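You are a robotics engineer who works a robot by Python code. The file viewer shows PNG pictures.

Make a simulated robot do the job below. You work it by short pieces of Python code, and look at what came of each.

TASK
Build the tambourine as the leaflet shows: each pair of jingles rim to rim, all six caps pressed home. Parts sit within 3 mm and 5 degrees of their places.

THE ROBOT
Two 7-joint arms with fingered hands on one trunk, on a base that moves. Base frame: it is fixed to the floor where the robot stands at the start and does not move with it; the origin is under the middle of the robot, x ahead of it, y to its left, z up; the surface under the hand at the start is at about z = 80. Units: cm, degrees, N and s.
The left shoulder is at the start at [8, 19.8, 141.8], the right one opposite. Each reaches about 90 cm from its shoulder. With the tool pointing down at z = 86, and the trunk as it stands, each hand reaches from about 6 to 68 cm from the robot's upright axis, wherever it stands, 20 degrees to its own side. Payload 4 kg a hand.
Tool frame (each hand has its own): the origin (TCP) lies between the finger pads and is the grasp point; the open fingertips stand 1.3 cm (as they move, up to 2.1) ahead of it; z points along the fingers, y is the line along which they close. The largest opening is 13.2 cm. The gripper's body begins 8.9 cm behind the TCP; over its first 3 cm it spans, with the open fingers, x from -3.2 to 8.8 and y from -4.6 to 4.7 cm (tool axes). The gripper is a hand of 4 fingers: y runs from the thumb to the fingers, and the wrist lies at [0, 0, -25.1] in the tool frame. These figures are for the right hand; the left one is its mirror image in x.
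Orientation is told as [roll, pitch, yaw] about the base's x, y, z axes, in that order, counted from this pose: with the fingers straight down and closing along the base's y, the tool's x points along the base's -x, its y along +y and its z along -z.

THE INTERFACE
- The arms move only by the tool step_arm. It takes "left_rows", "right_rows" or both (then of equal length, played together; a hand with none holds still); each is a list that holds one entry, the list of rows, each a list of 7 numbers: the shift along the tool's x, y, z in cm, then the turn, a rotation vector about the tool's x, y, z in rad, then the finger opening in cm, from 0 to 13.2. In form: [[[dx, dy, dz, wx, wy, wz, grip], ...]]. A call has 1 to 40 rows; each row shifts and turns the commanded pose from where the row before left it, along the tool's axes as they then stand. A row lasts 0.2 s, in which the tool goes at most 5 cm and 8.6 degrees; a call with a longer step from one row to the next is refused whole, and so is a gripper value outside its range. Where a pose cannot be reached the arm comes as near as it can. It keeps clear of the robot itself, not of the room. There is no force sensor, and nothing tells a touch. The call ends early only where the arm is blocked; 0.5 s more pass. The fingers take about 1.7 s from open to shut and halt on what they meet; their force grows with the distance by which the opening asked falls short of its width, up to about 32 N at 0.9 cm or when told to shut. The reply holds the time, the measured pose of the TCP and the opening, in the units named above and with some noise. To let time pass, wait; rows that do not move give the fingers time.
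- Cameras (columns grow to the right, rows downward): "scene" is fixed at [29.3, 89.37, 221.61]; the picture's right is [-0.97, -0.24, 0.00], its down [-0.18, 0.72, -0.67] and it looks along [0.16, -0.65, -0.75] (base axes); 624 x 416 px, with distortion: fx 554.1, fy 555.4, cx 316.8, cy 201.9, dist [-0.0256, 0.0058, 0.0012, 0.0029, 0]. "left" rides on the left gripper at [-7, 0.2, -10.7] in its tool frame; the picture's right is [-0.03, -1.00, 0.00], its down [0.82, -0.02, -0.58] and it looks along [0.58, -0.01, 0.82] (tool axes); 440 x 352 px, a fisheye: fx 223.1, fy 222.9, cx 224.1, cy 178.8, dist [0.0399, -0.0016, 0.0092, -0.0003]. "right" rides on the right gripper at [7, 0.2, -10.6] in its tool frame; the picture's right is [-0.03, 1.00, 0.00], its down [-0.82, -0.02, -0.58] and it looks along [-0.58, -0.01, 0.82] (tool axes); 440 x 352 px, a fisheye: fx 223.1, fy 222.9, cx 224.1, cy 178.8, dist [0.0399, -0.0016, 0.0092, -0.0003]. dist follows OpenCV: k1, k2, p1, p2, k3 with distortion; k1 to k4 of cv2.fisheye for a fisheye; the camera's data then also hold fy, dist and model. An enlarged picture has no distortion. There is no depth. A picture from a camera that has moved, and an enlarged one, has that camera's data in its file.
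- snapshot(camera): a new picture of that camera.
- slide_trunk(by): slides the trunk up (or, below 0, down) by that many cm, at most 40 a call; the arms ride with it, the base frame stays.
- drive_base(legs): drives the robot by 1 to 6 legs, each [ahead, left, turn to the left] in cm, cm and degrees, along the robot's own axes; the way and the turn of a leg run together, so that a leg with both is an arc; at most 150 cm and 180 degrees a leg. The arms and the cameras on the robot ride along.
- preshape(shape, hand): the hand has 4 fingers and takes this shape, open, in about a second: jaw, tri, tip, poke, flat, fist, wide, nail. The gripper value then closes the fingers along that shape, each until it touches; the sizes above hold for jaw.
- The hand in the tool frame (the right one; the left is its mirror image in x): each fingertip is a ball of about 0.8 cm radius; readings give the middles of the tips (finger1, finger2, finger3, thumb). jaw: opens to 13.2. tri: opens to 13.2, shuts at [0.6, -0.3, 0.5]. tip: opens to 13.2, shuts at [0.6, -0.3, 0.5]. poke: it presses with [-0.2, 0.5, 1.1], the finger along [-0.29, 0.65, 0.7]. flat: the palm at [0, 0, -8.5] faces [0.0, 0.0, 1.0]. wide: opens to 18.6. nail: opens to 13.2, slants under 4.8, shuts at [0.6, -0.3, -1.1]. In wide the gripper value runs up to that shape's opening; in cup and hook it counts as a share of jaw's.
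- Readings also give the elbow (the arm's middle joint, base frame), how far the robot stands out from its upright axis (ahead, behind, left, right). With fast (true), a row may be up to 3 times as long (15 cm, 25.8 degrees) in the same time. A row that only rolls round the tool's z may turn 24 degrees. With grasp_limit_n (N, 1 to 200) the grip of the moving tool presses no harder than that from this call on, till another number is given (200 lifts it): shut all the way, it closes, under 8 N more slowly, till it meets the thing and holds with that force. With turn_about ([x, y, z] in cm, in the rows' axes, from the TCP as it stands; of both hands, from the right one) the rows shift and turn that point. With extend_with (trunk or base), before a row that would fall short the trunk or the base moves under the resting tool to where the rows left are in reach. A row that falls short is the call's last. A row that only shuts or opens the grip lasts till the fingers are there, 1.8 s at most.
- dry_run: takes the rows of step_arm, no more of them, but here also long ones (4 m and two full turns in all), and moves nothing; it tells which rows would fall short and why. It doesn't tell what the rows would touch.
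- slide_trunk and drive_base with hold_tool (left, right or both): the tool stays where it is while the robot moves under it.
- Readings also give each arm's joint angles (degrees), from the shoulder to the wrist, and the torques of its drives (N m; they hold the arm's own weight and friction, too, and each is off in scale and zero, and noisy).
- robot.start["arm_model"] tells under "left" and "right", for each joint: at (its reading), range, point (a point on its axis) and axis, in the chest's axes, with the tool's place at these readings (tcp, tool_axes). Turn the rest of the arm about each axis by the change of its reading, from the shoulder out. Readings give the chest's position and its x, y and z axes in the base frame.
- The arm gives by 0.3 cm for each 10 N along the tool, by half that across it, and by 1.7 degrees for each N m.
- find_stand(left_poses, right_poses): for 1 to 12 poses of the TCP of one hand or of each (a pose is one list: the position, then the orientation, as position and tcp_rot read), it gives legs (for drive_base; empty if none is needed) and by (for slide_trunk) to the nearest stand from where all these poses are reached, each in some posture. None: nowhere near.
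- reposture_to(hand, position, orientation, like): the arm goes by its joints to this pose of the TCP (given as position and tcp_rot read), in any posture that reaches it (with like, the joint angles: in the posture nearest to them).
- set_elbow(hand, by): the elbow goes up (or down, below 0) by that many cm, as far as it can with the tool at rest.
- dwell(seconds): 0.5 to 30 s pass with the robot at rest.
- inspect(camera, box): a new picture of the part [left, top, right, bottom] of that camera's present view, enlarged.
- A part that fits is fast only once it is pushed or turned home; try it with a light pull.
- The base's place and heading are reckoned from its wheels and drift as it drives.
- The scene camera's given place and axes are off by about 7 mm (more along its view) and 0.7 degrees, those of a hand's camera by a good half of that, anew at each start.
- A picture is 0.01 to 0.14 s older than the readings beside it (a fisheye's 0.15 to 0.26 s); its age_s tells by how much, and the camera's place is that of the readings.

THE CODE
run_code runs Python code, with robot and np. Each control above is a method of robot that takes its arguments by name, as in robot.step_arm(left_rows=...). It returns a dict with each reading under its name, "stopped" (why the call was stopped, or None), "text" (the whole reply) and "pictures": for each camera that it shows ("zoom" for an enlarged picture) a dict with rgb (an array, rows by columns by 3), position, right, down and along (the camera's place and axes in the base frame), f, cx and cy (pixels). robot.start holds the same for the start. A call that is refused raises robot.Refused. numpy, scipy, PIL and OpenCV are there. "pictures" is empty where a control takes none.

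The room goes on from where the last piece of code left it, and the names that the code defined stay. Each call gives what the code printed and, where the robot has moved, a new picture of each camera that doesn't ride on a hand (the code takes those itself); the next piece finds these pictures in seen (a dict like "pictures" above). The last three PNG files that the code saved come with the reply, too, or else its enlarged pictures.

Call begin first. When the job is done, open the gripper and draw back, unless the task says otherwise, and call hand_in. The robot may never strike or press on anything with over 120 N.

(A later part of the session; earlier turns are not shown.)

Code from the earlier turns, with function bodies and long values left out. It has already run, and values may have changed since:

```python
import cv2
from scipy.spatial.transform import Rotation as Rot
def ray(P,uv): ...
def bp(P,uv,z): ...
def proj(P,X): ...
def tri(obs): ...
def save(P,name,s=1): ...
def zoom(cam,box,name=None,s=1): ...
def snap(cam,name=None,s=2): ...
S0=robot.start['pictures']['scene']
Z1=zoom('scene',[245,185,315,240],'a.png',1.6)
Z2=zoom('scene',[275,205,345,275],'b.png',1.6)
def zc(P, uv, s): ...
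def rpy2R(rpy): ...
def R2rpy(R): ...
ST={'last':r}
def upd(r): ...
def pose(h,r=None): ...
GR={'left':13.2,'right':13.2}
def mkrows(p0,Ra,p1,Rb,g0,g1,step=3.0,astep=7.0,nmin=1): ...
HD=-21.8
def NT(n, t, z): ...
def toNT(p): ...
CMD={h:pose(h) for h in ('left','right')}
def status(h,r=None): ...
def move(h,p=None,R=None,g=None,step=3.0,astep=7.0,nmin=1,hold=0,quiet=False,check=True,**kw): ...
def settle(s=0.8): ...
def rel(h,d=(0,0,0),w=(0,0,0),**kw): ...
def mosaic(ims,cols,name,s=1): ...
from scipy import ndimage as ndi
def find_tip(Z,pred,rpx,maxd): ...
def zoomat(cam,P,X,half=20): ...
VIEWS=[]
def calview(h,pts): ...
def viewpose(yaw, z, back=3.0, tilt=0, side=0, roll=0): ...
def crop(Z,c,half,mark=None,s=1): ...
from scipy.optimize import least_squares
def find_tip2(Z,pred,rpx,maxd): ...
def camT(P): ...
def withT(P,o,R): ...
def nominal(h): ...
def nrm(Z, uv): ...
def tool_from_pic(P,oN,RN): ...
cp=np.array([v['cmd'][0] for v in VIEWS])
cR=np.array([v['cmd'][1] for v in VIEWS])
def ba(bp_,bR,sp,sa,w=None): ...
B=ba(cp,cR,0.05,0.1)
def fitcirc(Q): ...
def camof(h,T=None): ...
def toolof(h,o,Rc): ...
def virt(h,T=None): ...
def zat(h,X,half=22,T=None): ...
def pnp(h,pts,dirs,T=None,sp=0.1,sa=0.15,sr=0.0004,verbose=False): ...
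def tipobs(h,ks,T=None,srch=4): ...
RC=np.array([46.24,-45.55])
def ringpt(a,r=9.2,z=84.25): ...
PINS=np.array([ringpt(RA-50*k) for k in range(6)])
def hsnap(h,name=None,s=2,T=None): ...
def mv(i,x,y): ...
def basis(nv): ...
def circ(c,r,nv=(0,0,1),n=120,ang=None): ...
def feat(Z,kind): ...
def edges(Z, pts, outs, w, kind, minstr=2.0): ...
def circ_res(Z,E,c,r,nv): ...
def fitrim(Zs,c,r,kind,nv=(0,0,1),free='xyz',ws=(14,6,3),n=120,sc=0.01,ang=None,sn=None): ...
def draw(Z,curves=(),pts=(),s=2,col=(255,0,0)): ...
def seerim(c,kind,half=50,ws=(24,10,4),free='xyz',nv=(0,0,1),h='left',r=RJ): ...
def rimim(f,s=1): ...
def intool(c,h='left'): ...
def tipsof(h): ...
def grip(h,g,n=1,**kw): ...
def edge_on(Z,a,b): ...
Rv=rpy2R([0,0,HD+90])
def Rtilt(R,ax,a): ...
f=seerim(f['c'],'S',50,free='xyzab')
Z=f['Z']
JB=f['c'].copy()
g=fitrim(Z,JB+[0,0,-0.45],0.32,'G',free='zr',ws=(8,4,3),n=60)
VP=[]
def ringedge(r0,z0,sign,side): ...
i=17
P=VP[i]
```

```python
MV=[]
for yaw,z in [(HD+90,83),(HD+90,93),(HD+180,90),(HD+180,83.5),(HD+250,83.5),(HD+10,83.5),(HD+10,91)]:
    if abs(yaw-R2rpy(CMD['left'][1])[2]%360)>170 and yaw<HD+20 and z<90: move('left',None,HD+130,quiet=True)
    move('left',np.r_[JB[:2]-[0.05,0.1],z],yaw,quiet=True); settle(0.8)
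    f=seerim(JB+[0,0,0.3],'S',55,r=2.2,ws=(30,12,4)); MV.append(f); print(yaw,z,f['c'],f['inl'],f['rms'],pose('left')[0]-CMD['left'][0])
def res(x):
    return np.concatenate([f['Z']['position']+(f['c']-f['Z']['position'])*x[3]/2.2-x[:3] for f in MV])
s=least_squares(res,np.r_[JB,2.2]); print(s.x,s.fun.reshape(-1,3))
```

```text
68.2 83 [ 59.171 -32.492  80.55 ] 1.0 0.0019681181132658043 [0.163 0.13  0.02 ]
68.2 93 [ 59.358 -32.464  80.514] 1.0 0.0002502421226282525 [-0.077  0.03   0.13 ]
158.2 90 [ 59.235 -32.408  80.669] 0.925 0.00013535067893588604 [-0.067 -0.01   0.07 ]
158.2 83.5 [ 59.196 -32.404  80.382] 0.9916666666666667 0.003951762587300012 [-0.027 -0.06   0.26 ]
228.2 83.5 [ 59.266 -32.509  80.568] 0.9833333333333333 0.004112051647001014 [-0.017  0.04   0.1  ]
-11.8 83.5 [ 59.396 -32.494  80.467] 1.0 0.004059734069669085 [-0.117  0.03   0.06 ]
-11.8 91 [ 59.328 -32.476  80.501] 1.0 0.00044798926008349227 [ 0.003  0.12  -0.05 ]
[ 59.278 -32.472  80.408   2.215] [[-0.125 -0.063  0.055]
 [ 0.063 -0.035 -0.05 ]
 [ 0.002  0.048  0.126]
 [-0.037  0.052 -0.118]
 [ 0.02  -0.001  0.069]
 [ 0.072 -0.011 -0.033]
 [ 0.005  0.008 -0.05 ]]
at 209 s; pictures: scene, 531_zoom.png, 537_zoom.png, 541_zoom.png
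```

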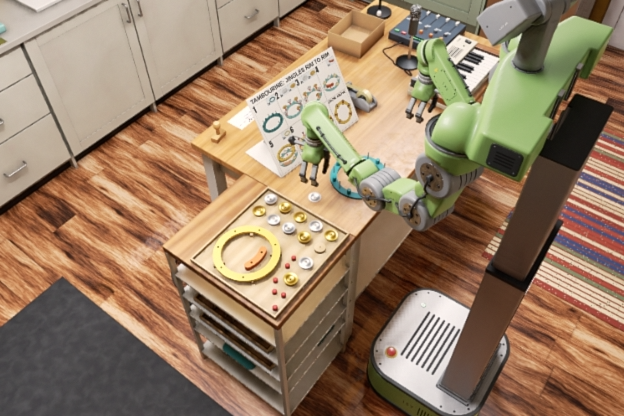

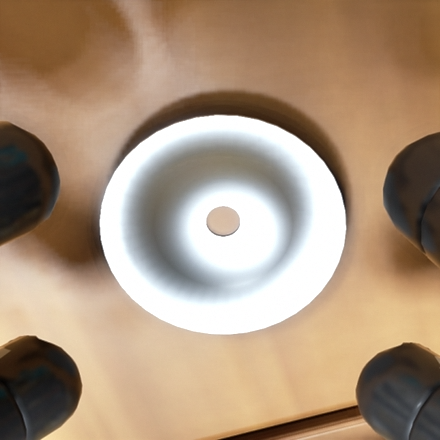

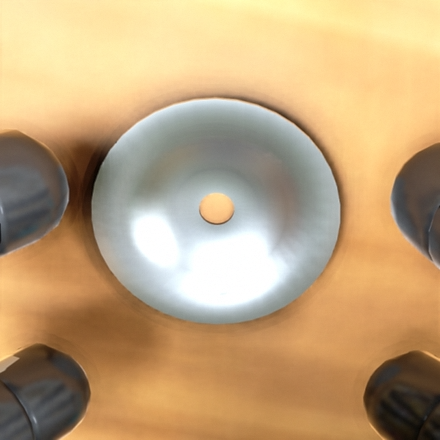

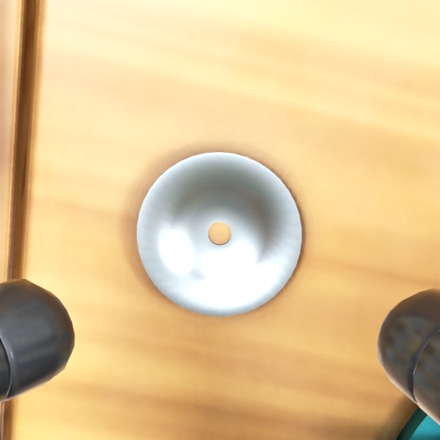

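```python
RJ=2.2
def seerim(c,kind,half=50,ws=(24,10,4),free='xyz',nv=(0,0,1),h='left',r=2.2):
    Z=zat(h,c,half); f=fitrim(Z,c,r,kind,ws=ws,free=free,nv=nv); f['Z']=Z; return f
def align(c,kind,zt,tol=0.04,n=3,half=60,xy=(0,0),step=0.8):
    # bring the rim centre to tool coordinates (xy, zt)
    for i in range(n):
        R=CMD['left'][1]
        move('left',c-R@[xy[0],xy[1],zt],quiet=True,step=step); settle(0.5)
        f=seerim(c,kind,half); t=intool(f['c']); c=f['c']
        print('  align',t,round(f['inl'],2))
        if f['inl']<0.5: save(rimim(f,2),'a.png'); raise RuntimeError('poor fit')
        if np.abs(t-[xy[0],xy[1],zt]).max()<tol: break
    return f
move('left',np.r_[59.3,-32.48,84],11.87,g=4.2,quiet=True)
f=align(np.array([59.3,-32.48,80.55]),'S',2.0,n=1)
f=align(f['c'],'S',1.0,n=1)
f=align(f['c'],'S',0.75); ims=[rimim(f,1.5)]
print(tipsof('left'))
r=grip('left',2.7,grasp_limit_n=3); print(tipsof('left'),r['left_grip_width']); settle(0.8); print(tipsof('left'),ST['last']['left_grip_width'])
f=seerim(f['c'],'S',62,free='xyzab'); print(f['c'],f['n'],f['inl'],f['rms'],intool(f['c'])); ims.append(rimim(f,1.5))
mosaic(ims,2,'a.png')
```

```text
align [0.025 0.144 2.109] 1.0
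  align [-0.029 -0.087  0.999] 1.0
  align [-0.017 -0.028  0.894] 1.0
  align [0.001 0.05  0.931] 1.0
  align [0.008 0.053 0.914] 1.0
[[-1.79  2.94  0.53]
 [ 1.76  2.91  0.49]
 [ 1.81 -2.88  0.48]
 [-1.94 -2.93  0.55]]
[[-1.76  2.16  0.5 ]
 [ 1.73  2.25  0.41]
 [ 1.75 -2.07  0.46]
 [-1.88 -2.    0.5 ]] 2.79
[[-1.76  2.16  0.5 ]
 [ 1.8   2.24  0.6 ]
 [ 1.83 -2.11  0.51]
 [-1.89 -2.06  0.55]] 2.71
[ 59.229 -32.39   79.976] [-0.001 -0.002  1.   ] 0.725 0.0006054250102986991 [0.071 0.022 0.891]
at 219 s; pictures: scene, a.png
```

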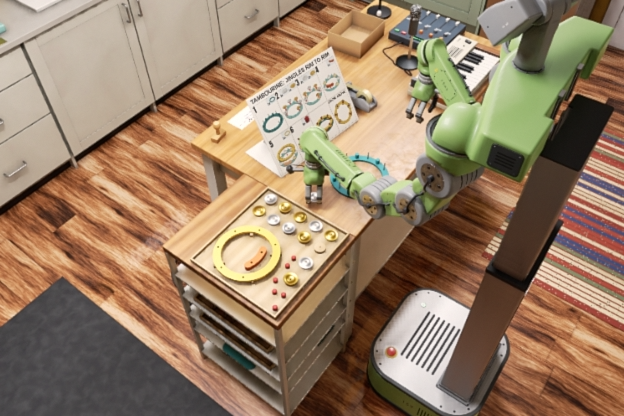

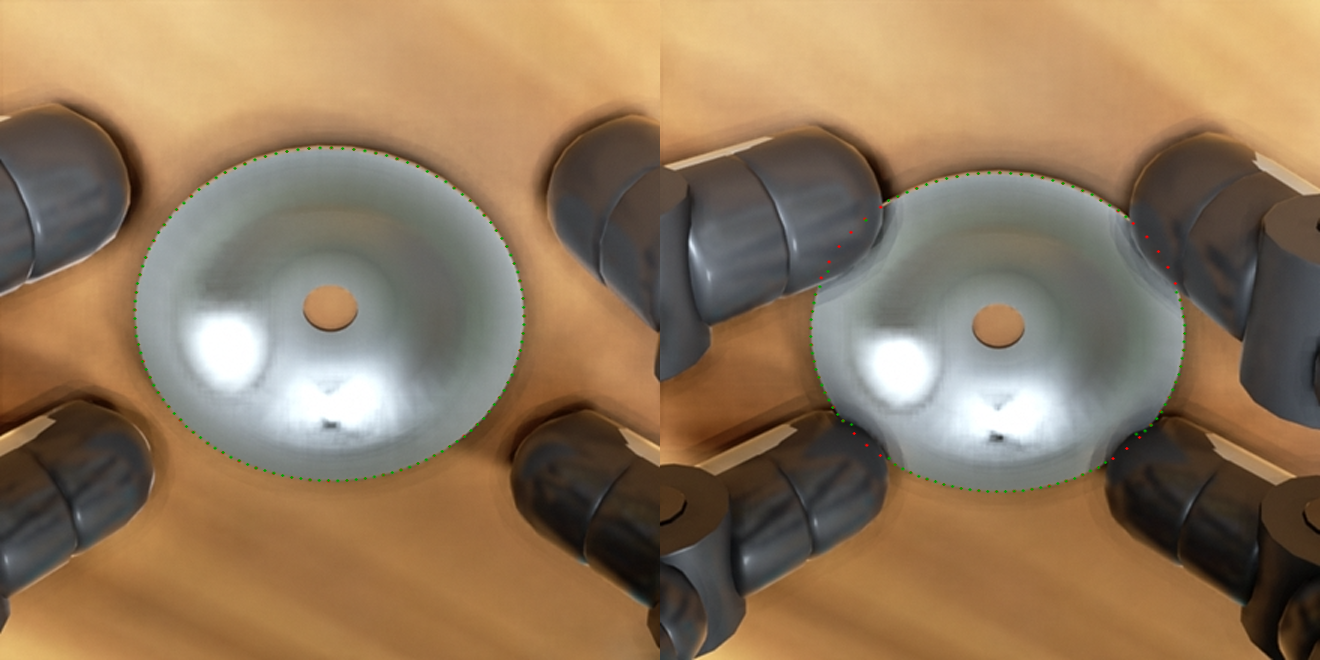

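```python
ims=[]
rel('left',(0,0,0.4),quiet=True); settle(0.5)
f=seerim(f['c']+[0,0,0.4],'S',62,free='xyzab'); print(f['n'],f['inl'],intool(f['c']),tipsof('left')[:,1:].T)
r=grip('left',2.3,grasp_limit_n=3); settle(0.8); print(tipsof('left')[:,1:].T,ST['last']['left_grip_width'])
f=seerim(f['c'],'S',62,free='xyzab'); print(f['n'],f['inl'],intool(f['c'])); ims.append(rimim(f,1.5))
rel('left',(0,0,0.8),step=0.3,quiet=True); settle(0.5); print(tipsof('left')[:,1:].T,ST['last']['left_grip_width'])
f=seerim(f['c']+[0,0,0.5],'S',62,free='xyzab'); print(f['c'],f['n'],f['inl'],intool(f['c'])); ims.append(rimim(f,1.5))
mosaic(ims,2,'a.png')
```

```text
[-0.029 -0.013  0.999] 0.75 [ 0.037 -0.035  0.931] [[ 2.28  2.   -2.19 -2.06]
 [ 0.51  0.53  0.63  0.55]]
[[ 1.95  1.7  -1.91 -1.88]
 [ 0.45  0.37  0.59  0.49]] 2.45
[-0.002 -0.002  1.   ] 0.6333333333333333 [-0.034 -0.046  0.911]
[[ 1.98  1.9  -2.02 -1.88]
 [ 0.49  0.52  0.47  0.49]] 2.33
[ 59.387 -32.375  80.467] [-0.    -0.002  1.   ] 0.7583333333333333 [-0.086  0.004  1.599]
at 223 s; pictures: scene, a.png
```

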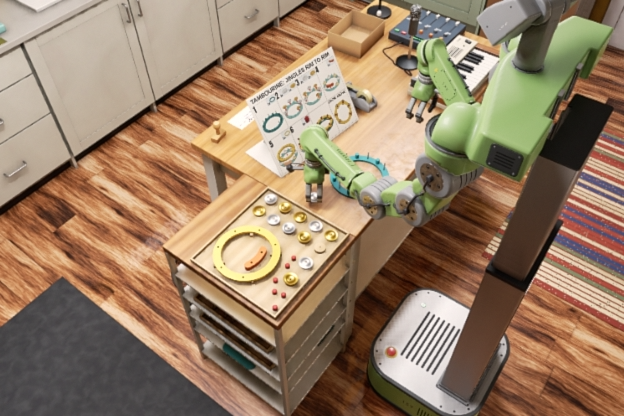

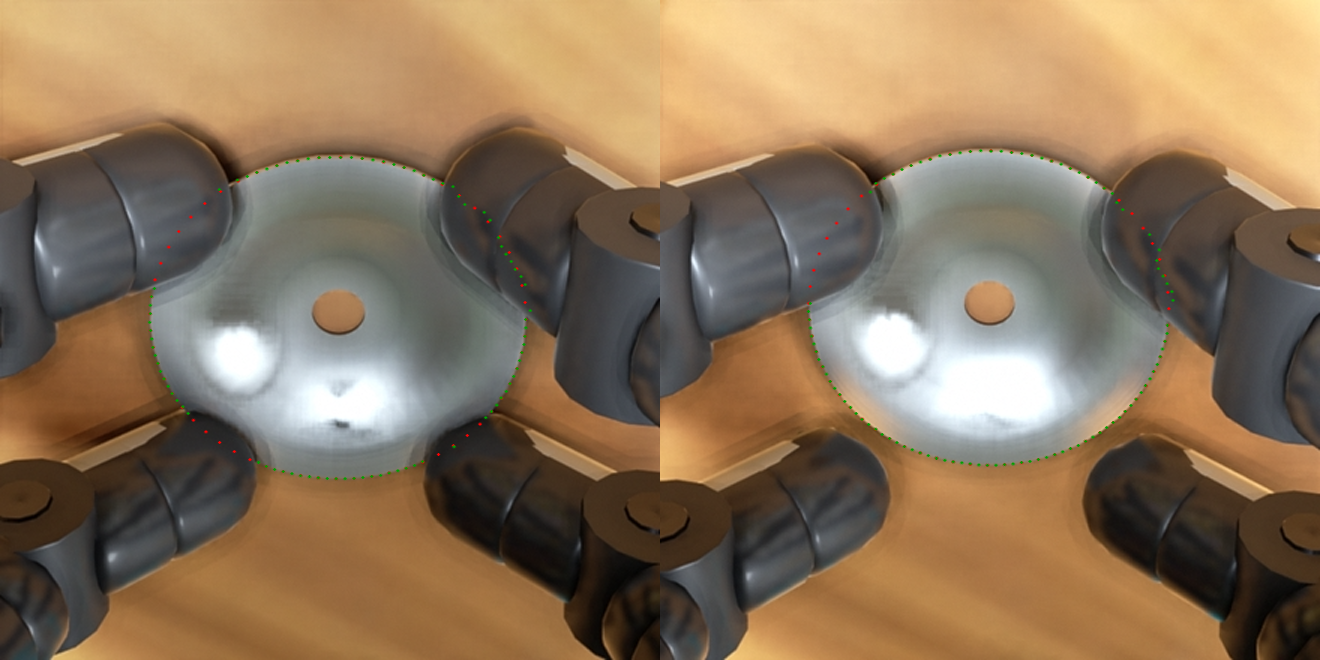

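```python
JB=f['c'].copy()
ims=[]
for Z,uv,kind in [(Z1,(386,163),'S'),(Z1,(559,265),'G'),(Z1,(601,512),'S'),(Z2,(445,302),'G'),(Z2,(594,388),'S')]:
    c=bp(Z,zc(Z,uv,1.6),82.2); g=fitrim(Z,c,2.2,kind,free='xyr',ws=(6,3,3),sc=0.02); print(g['c'],g['r'],g['inl'],g['rms'])
Zs=zoom('scene',[322,148,397,203]); c=bp(S0,[359,177],80.6); g=fitrim(Zs,c,10.5,'T',free='xyr',ws=(20,8,3),sc=0.03,ang=np.arange(180,360,2)); print(g['c'],g['r'],g['inl'],g['rms'])
save(draw(Zs,[circ(g['c'],g['r'])],g['E'][0],1.5),'b.png')
zoom('scene',[296,180,332,210],'a.png',1.5)
```

```text
[ 75.322 -29.015  82.2  ] 2.269195880289913 0.8666666666666667 0.01560045794384135
[ 69.48  -26.518  82.2  ] 2.301013978211707 0.6916666666666667 0.02464242200387834
[ 65.924 -18.361  82.2  ] 2.259338267423194 0.9916666666666667 0.020417491459399084
[ 59.986 -15.893  82.2  ] 2.3076632681112583 0.6916666666666667 0.02752871115537281
[ 54.195 -13.548  82.2  ] 2.2645549287393054 1.0 0.019459331156138848
[ 48.401 -48.582  80.6  ] 10.560641819776752 0.5111111111111111 0.013391023990162232
at 223 s; pictures: b.png, a.png
```

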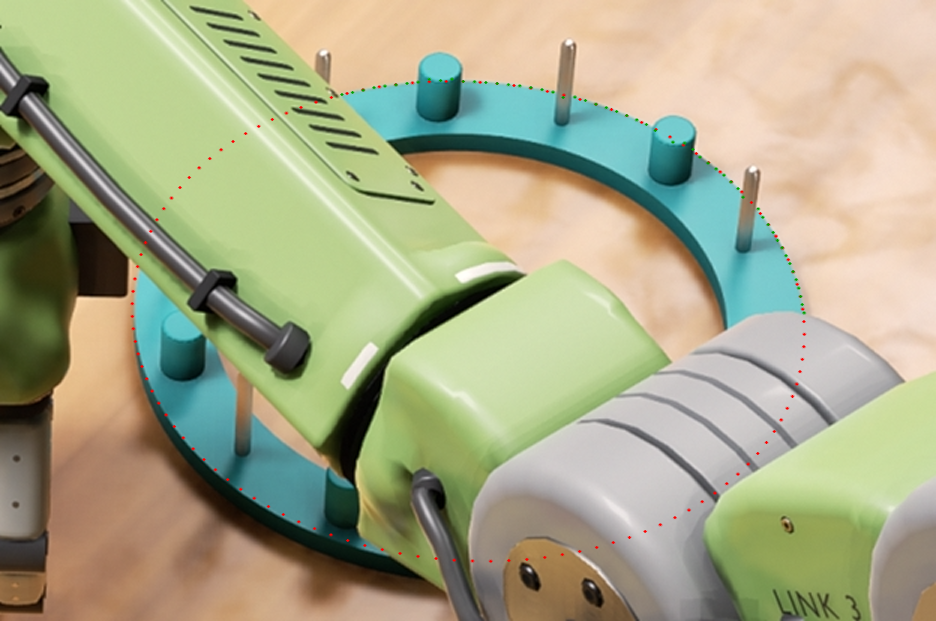

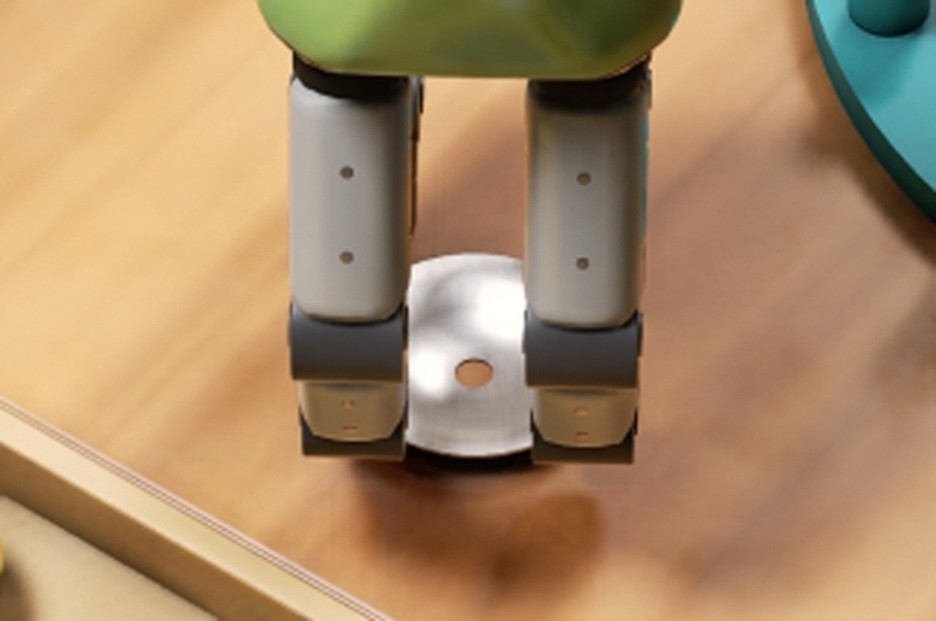

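```python
rel('left',(0,0,2.5),g=4.6,quiet=True)
Za=zoom('right',[110,100,330,240],'a.png',2.4)
zs=[zoom('right',[130,112,190,172]),zoom('right',[250,115,310,175]),zoom('right',[130,165,190,225]),zoom('right',[250,165,310,225])]
mosaic(zs,2,'b.png',1.2)
zoom('scene',[398,85,438,125],'c.png',1.5)
```

```text
at 223 s; pictures: scene, a.png, b.png, c.png
```

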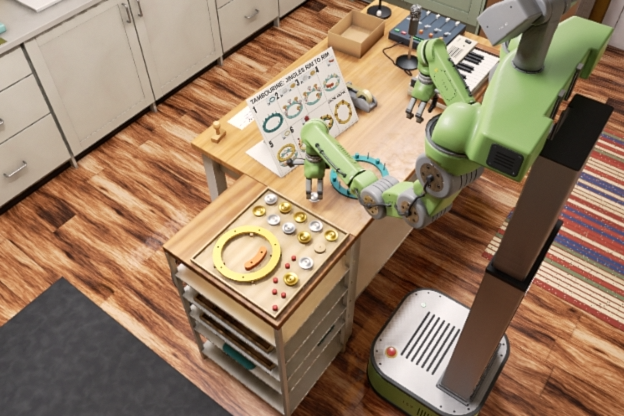

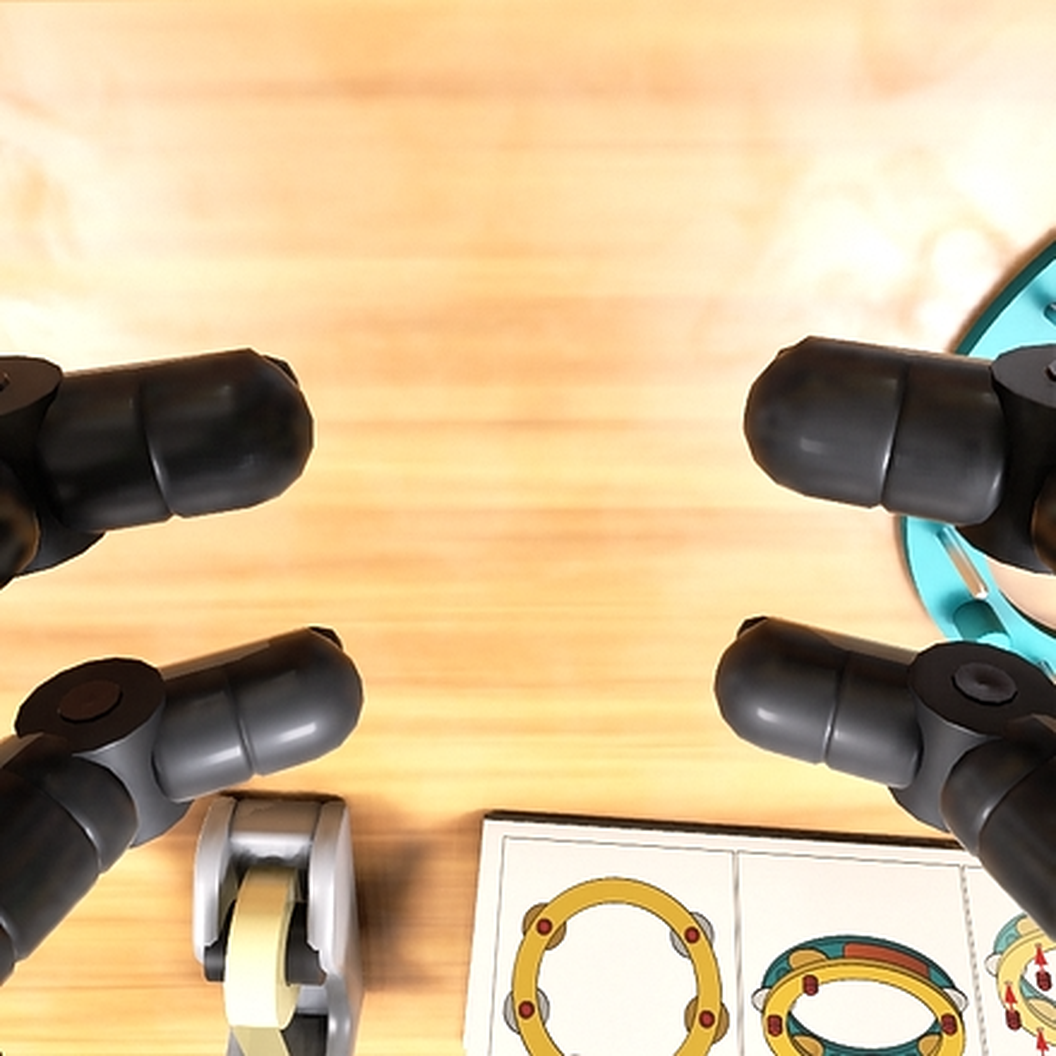

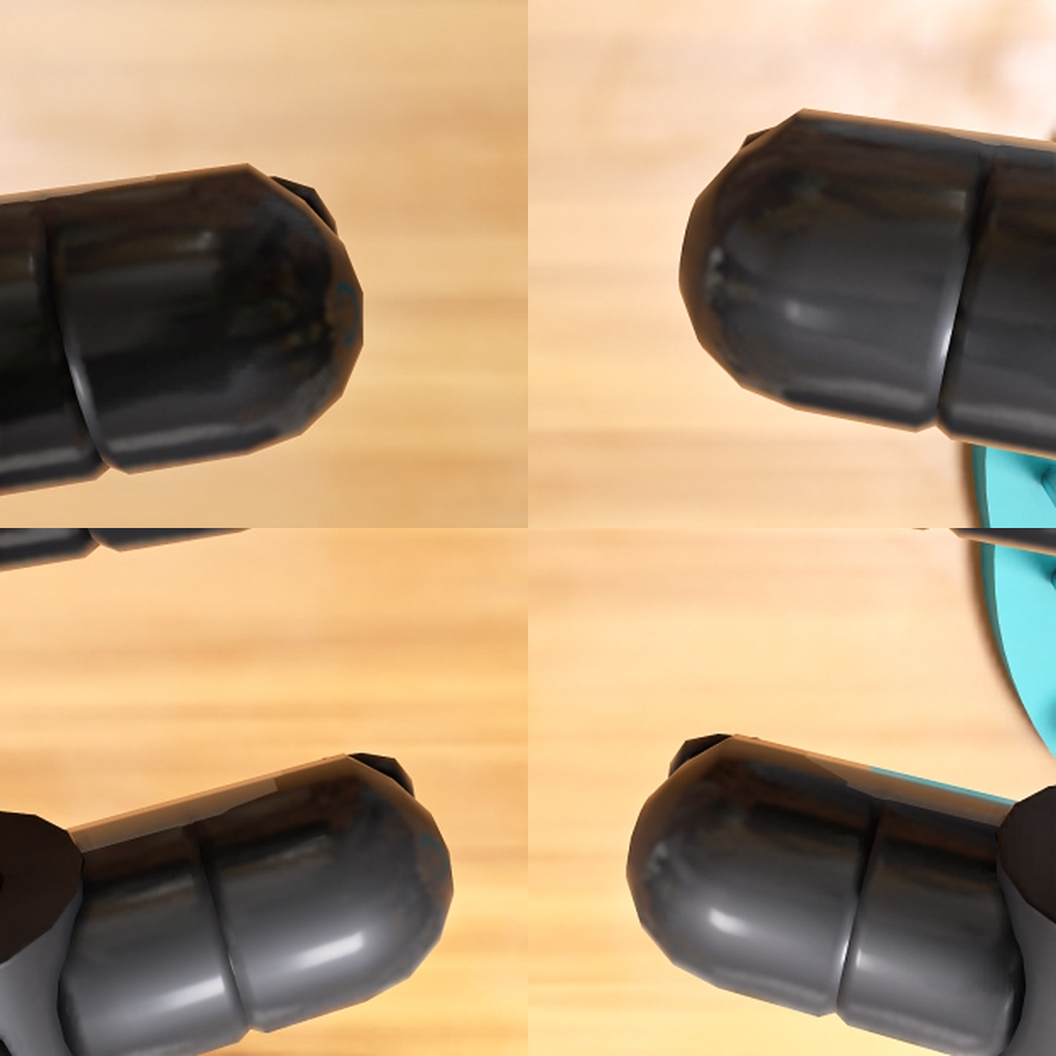

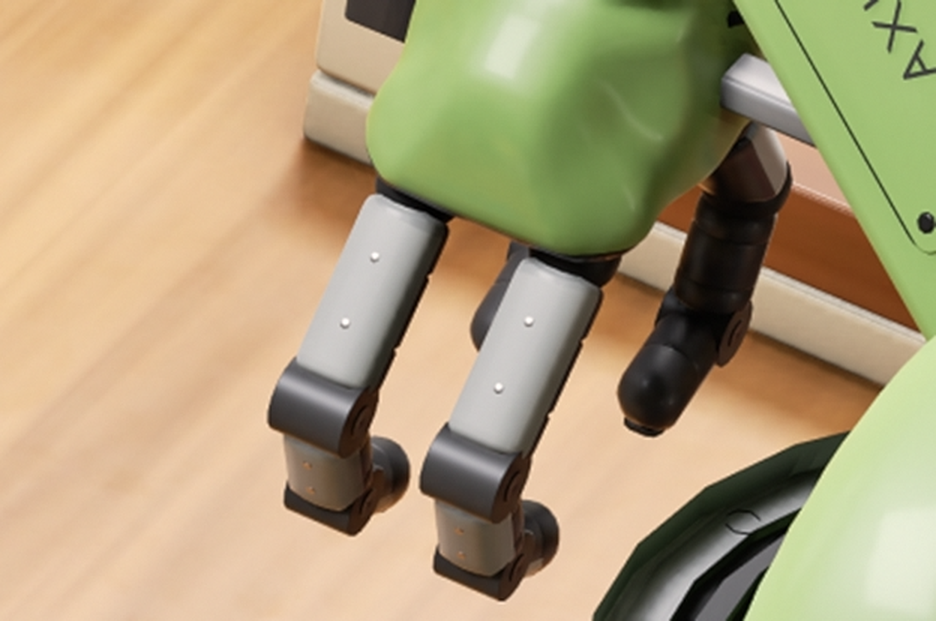

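```python
move('left',np.r_[JB[:2],88.5],quiet=True)
upd(robot.preshape(shape='nail',hand='left')); GR['left']=13.2
grip('left',4.0); settle(0.5); print(tipsof('left'))
JB[2]=80.52
f=align(JB,'S',1.5,n=1,step=2)
f=align(f['c'],'S',-0.2,n=1,half=66)
f=align(f['c'],'S',-0.5,n=1,half=66)
f=align(f['c'],'S',-0.7,n=1,half=66); print(tipsof('left')); save(rimim(f,2),'a.png')
```

```text
[[-1.87  2.81 -1.05]
 [ 1.83  2.78 -1.07]
 [ 1.8  -2.78 -1.09]
 [-1.87 -2.79 -1.12]]
  align [-0.049  0.025  1.549] 1.0
  align [ 0.024 -0.04  -0.237] 1.0
  align [ 0.003 -0.033 -0.429] 1.0
  align [-0.03  -0.029 -0.709] 0.99
[[-1.87  2.81 -1.05]
 [ 1.83  2.78 -1.07]
 [ 1.8  -2.78 -1.09]
 [-1.87 -2.79 -1.12]]
at 234 s; pictures: scene, a.png
```

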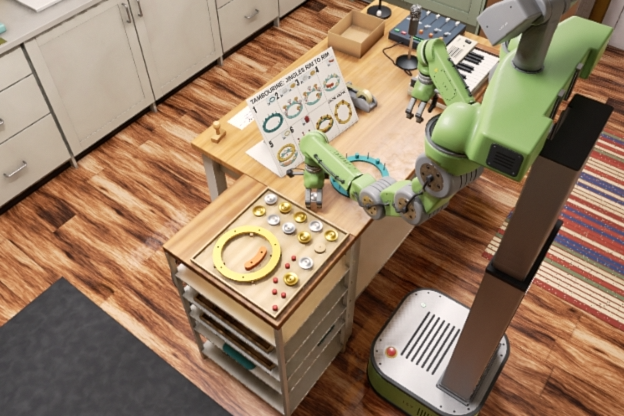

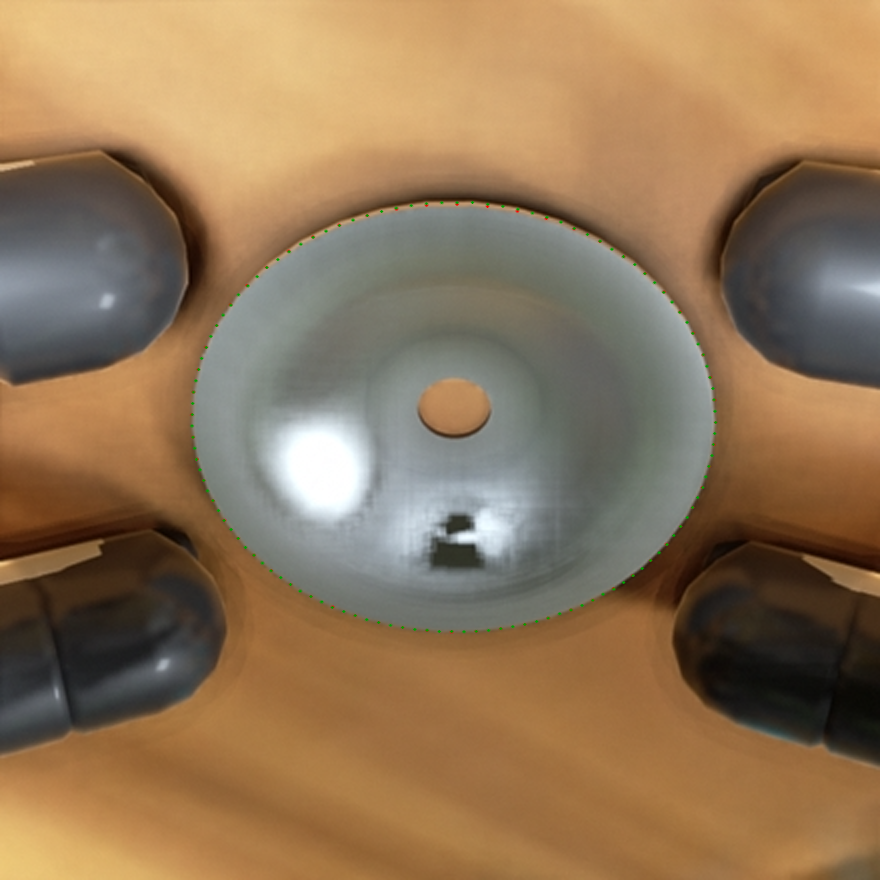

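```python
ims=[]
r=grip('left',1.6,grasp_limit_n=4); print(tipsof('left')[:,1:].T,r['left_grip_width']); settle(1.0); print(tipsof('left')[:,1:].T,ST['last']['left_grip_width'])
f=seerim(f['c'],'S',66,free='xyzab'); print(f['n'],f['inl'],intool(f['c'])); ims.append(rimim(f,1.5))
rel('left',(0,0,0.8),step=0.4,quiet=True); settle(0.5); print(tipsof('left')[:,1:].T,ST['last']['left_grip_width'])
f=seerim(f['c']+[0,0,0.6],'S',66,free='xyzab'); print(f['c'],f['n'],f['inl'],intool(f['c'])); ims.append(rimim(f,1.5))
mosaic(ims,2,'a.png')
```

```text
[[ 1.89  1.92 -2.04 -1.96]
 [-1.25 -1.23 -1.17 -1.14]] 2.46
[[ 1.89  1.92 -1.93 -1.9 ]
 [-1.25 -1.23 -1.22 -1.17]] 2.44
[ 0.007 -0.009  1.   ] 0.65 [-0.04  -0.061 -0.619]
[[ 1.89  1.83 -1.93 -1.9 ]
 [-1.25 -1.22 -1.22 -1.17]] 2.35
[ 59.472 -32.467  81.128] [ 0.002 -0.008  1.   ] 0.6333333333333333 [-0.043 -0.059 -0.59 ]
at 237 s; pictures: scene, a.png
```

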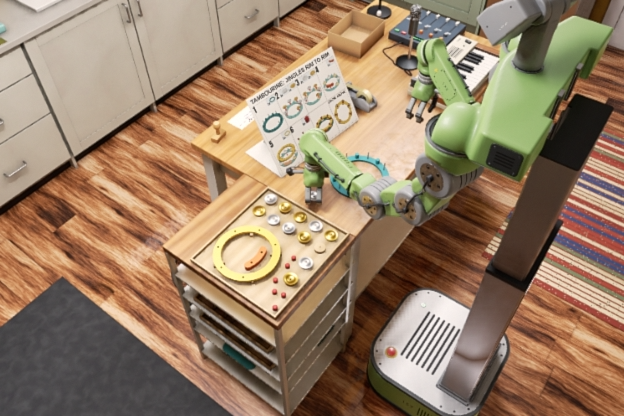

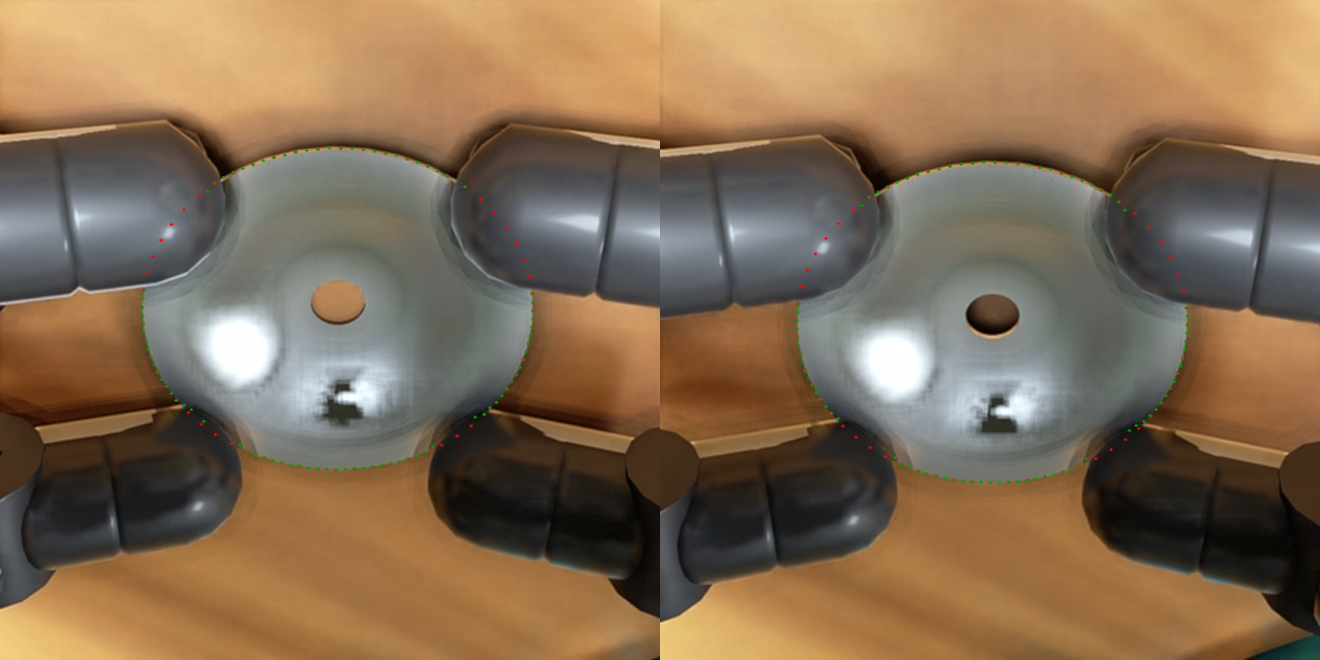

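```python
HELD=intool(f['c'])
def seeheld(kind,t=None,h='left',ws=(16,8,4)):
    p,R=CMD[h]; t=HELD if t is None else t
    f=seerim(p+R@t,kind,66,free='xyzab',nv=-R[:,2],ws=ws); f['t']=intool(f['c']); f['nt']=R.T@f['n']
    return f
move('left',CMD['left'][0]+[0,0,7],step=1.0,quiet=True)
move('left',PINS[0]+[0,0,6],11.87,step=2); settle(0.8)
f=seeheld('S'); print(f['t'],f['nt'],f['inl'],tipsof('left')[:,1:].T)
P=hsnap('left'); save(draw(P,[PINS,circ(np.r_[RC,80.6],10.5),circ(np.r_[RC,80.6],8)],s=2.5),'a.png')
```

```text
left pos [ 44.41 -36.33  90.29] NT [ 54.786 -17.048  90.29 ] rpy [0.0, -0.1, 11.8] grip 2.28 err [0.062 0.217 0.04 ] [ 0.021 -0.098 -0.07 ] j [-34.1, -3.5, 42.7, 73.8, 119.5, 148.3, -82.8] stopped None t 240.8
[ 0.022 -0.032 -0.494] [-0.022  0.027 -0.999] 0.45 [[ 1.9   1.79 -1.92 -1.85]
 [-1.17 -1.19 -1.21 -1.14]]
at 242 s; pictures: scene, a.png
```

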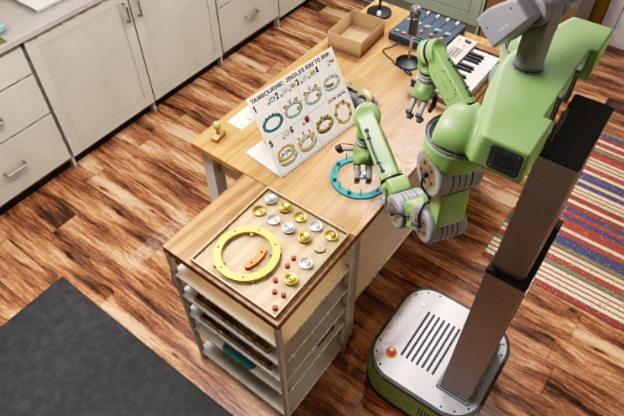

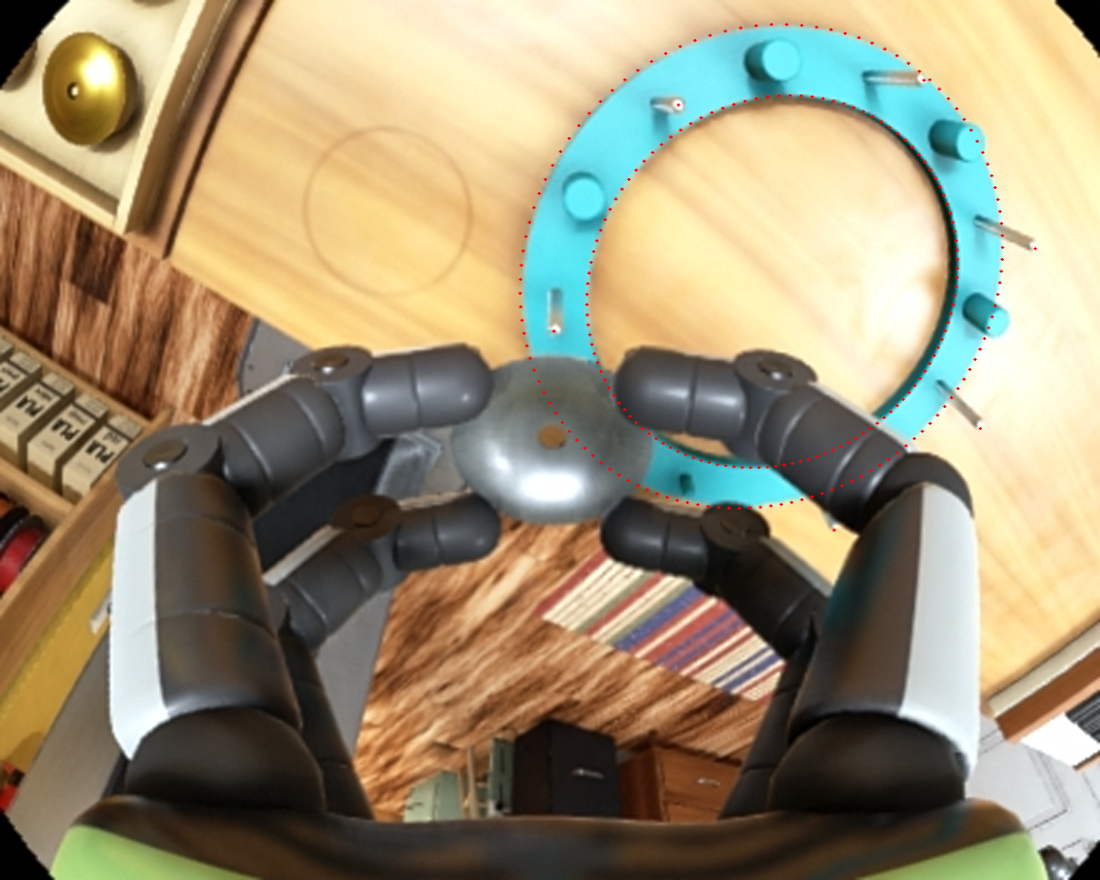

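```python
def capsules(h):
    # rough finger model (tool frame) for hiding tests
    return None
def locring(h='left',ks=range(6),srch=3.5,verbose=True):
    P=hsnap(h); a=ndi.uniform_filter(P['rgb'].astype(float).max(2),5)
    vis=[]
    for k in ks:
        u=proj(P,PINS[k])
        if 4<u[0]<435 and 4<u[1]<347 and a[int(u[1]),int(u[0])]>110: vis.append(k)
    pts,dirs,ims,kk=tipobs(h,vis,srch=srch)
    T,x=pnp(h,pts,dirs,sp=0.12,sa=0.15,sr=0.0005)
    o,Rc=camof(h,T); c=(np.array(pts)-o)@Rc; c/=np.linalg.norm(c,axis=1,keepdims=True); e=np.linalg.norm(c-dirs,axis=1)*1000
    if verbose: print('  loc',kk,'res',np.round(e,1),'dev',x[:3],np.degrees(x[3:]))
    return T,ims
def seehole(t,h='left',ws=(12,6,3),r=0.31):
    p,R=CMD[h]; c=p+R@t; Z=zat(h,c,26)
    g=fitrim(Z,c,r,'L',free='xy',ws=ws,n=60,sc=0.008); g['Z']=Z; g['t']=intool(g['c'],h); return g
g=seehole(np.array([-0.04,-0.06,-0.08]),ws=(25,10,4)); print(g['t'],g['inl'],g['rms']); HOLE=g['t']
T,ims=locring(); print('pin - hole',PINS[0]-(T[0]+T[1]@HOLE))
ims=[cv2.resize(i,(220,220)) for i in ims]
def toward(T,t,X,dz,step=1.0,h='left'):
    d=X+[0,0,dz]-(T[0]+T[1]@t); rel(h,d,quiet=True,step=step); settle(0.6); return d
toward(T,HOLE,PINS[0],1.5,step=1.5)
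T,im2=locring(ks=[1,2,3,4,5]); print('pin - hole',PINS[0]-(T[0]+T[1]@HOLE))
g2=seehole(HOLE); print(g2['t'],g2['inl'])
mosaic(ims+[cv2.resize(i,(220,220)) for i in im2],6,'a.png'); mosaic([rimim(g),rimim(g2),snap('left')],3,'b.png')
```

```text
[-0.033 -0.051 -0.08 ] 0.7833333333333333 0.004649319539705182
  loc [0, 1, 2, 3, 4, 5] res [0.4 0.9 0.1 0.2 0.5 0.2] dev [0.025 0.102 0.198] [ 0.16   0.005 -0.307]
pin - hole [-0.067 -0.059 -6.277]
  loc [1, 2, 4] res [0.1 0.1 0.4] dev [-0.045  0.065  0.139] [-0.006 -0.05  -0.343]
pin - hole [ 0.07   0.037 -1.441]
[-0.039 -0.062 -0.08 ] 1.0
at 243 s; pictures: scene, a.png, b.png
```

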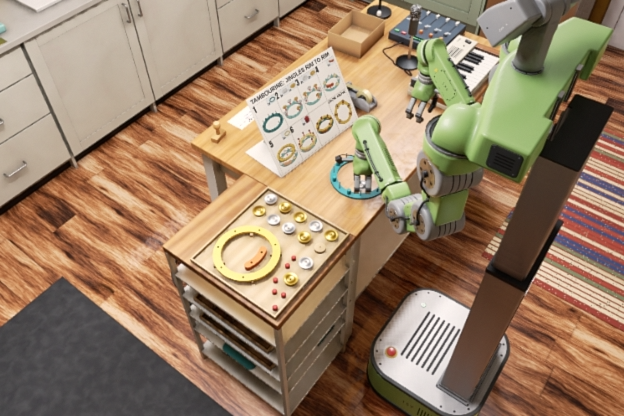

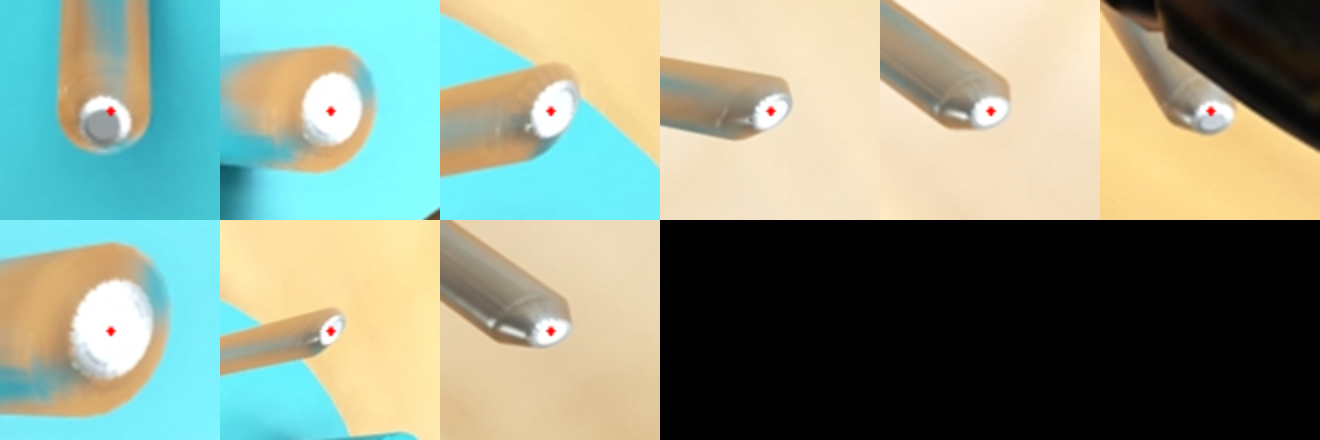

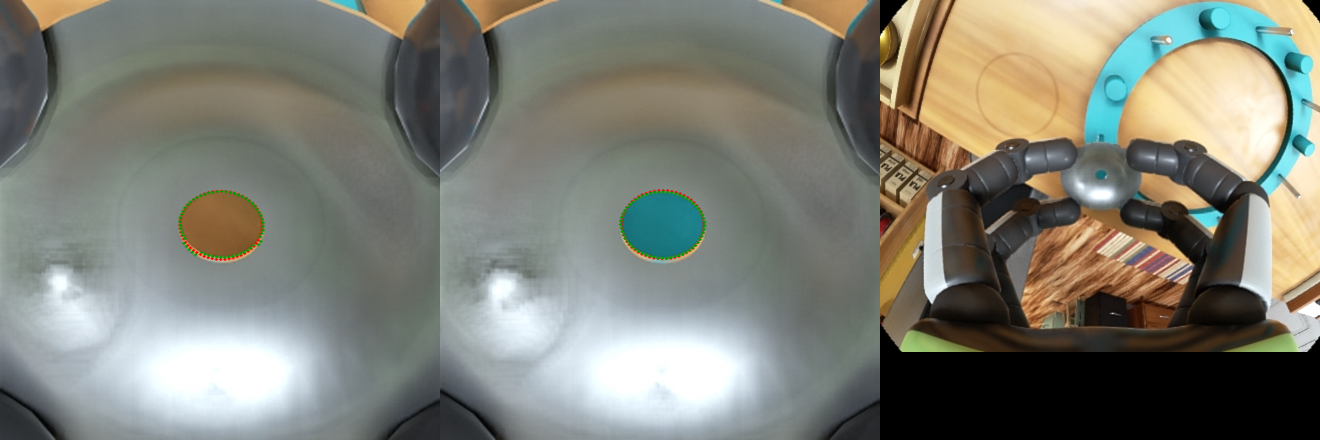

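```python
HOLE=g2['t']; ims=[]
for dz in (0.6,0.25):
    toward(T,HOLE,PINS[0],dz); T,_=locring(ks=[1,2,3,4,5]); print('pin - hole',PINS[0]-(T[0]+T[1]@HOLE))
    g=seehole(HOLE); print(g['t'],g['inl']); Z=withT(g['Z'],*camof('left',T)); ims.append(draw(Z,[circ(PINS[0],0.1,n=12)],s=1.5))
mosaic(ims,2,'a.png')
```

```text
loc [1, 2, 4] res [0.2 0.2 0.6] dev [-0.052  0.015  0.144] [-0.074  0.07  -0.281]
pin - hole [ 0.006  0.05  -0.605]
[-0.039 -0.062 -0.08 ] 1.0
  loc [1, 2, 4] res [0.1 0.2 0.5] dev [-0.04   0.049  0.121] [ 0.025 -0.051 -0.298]
pin - hole [-0.011 -0.034 -0.227]
[-0.037 -0.062 -0.08 ] 1.0
at 246 s; pictures: scene, a.png
```

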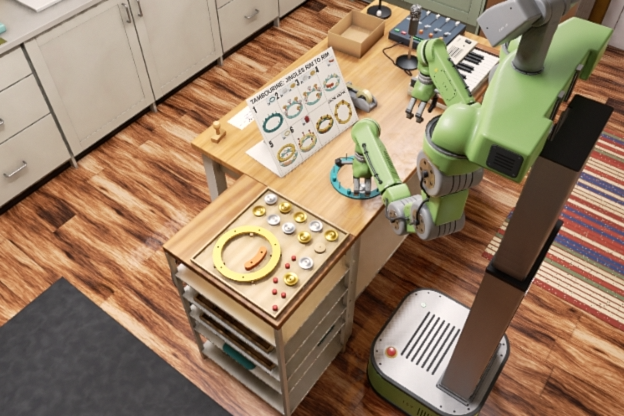

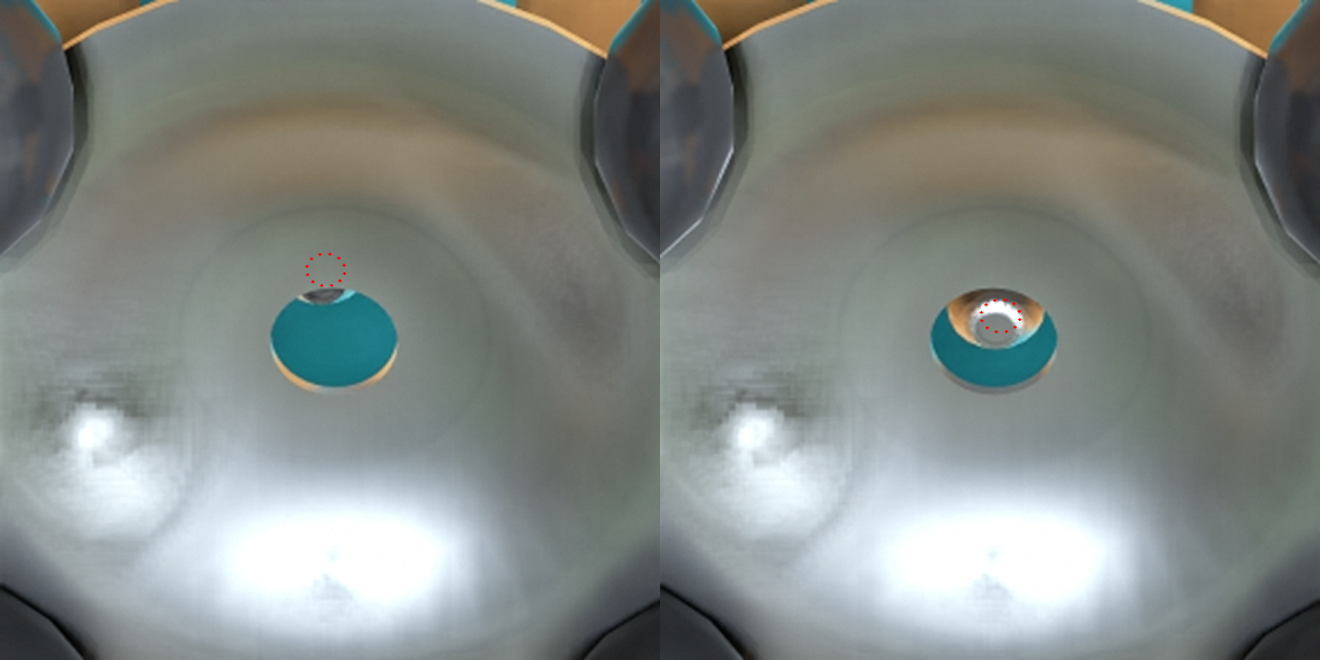

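```python
ims=[]
for dz in (-0.5,-2.0):
    toward(T,HOLE,PINS[0],dz,step=0.35); T,_=locring(ks=[1,2,3,4,5]); print('pin - hole',PINS[0]-(T[0]+T[1]@HOLE))
    g=seehole(HOLE); print(g['t'],g['inl']); p,R=CMD['left']; Z=withT(zat('left',p+R@HOLE,66),*camof('left',T)); ims.append(draw(Z,[circ(PINS[0],0.1,n=12)],s=1.5))
mosaic(ims,2,'a.png'); snap('left','b.png')
```

```text
loc [1, 4] res [0.1 0.3] dev [-0.05   0.056  0.098] [-0.008 -0.02  -0.307]
pin - hole [ 0.01  -0.007  0.522]
[-0.015 -0.073 -0.08 ] 0.7666666666666667
  loc [1, 5] res [0.  0.1] dev [-0.053 -0.083 -0.105] [ 0.029 -0.003  0.098]
pin - hole [0.003 0.139 2.203]
[-0.025 -0.062 -0.08 ] 0.6833333333333333
at 249 s; pictures: scene, a.png, b.png
```

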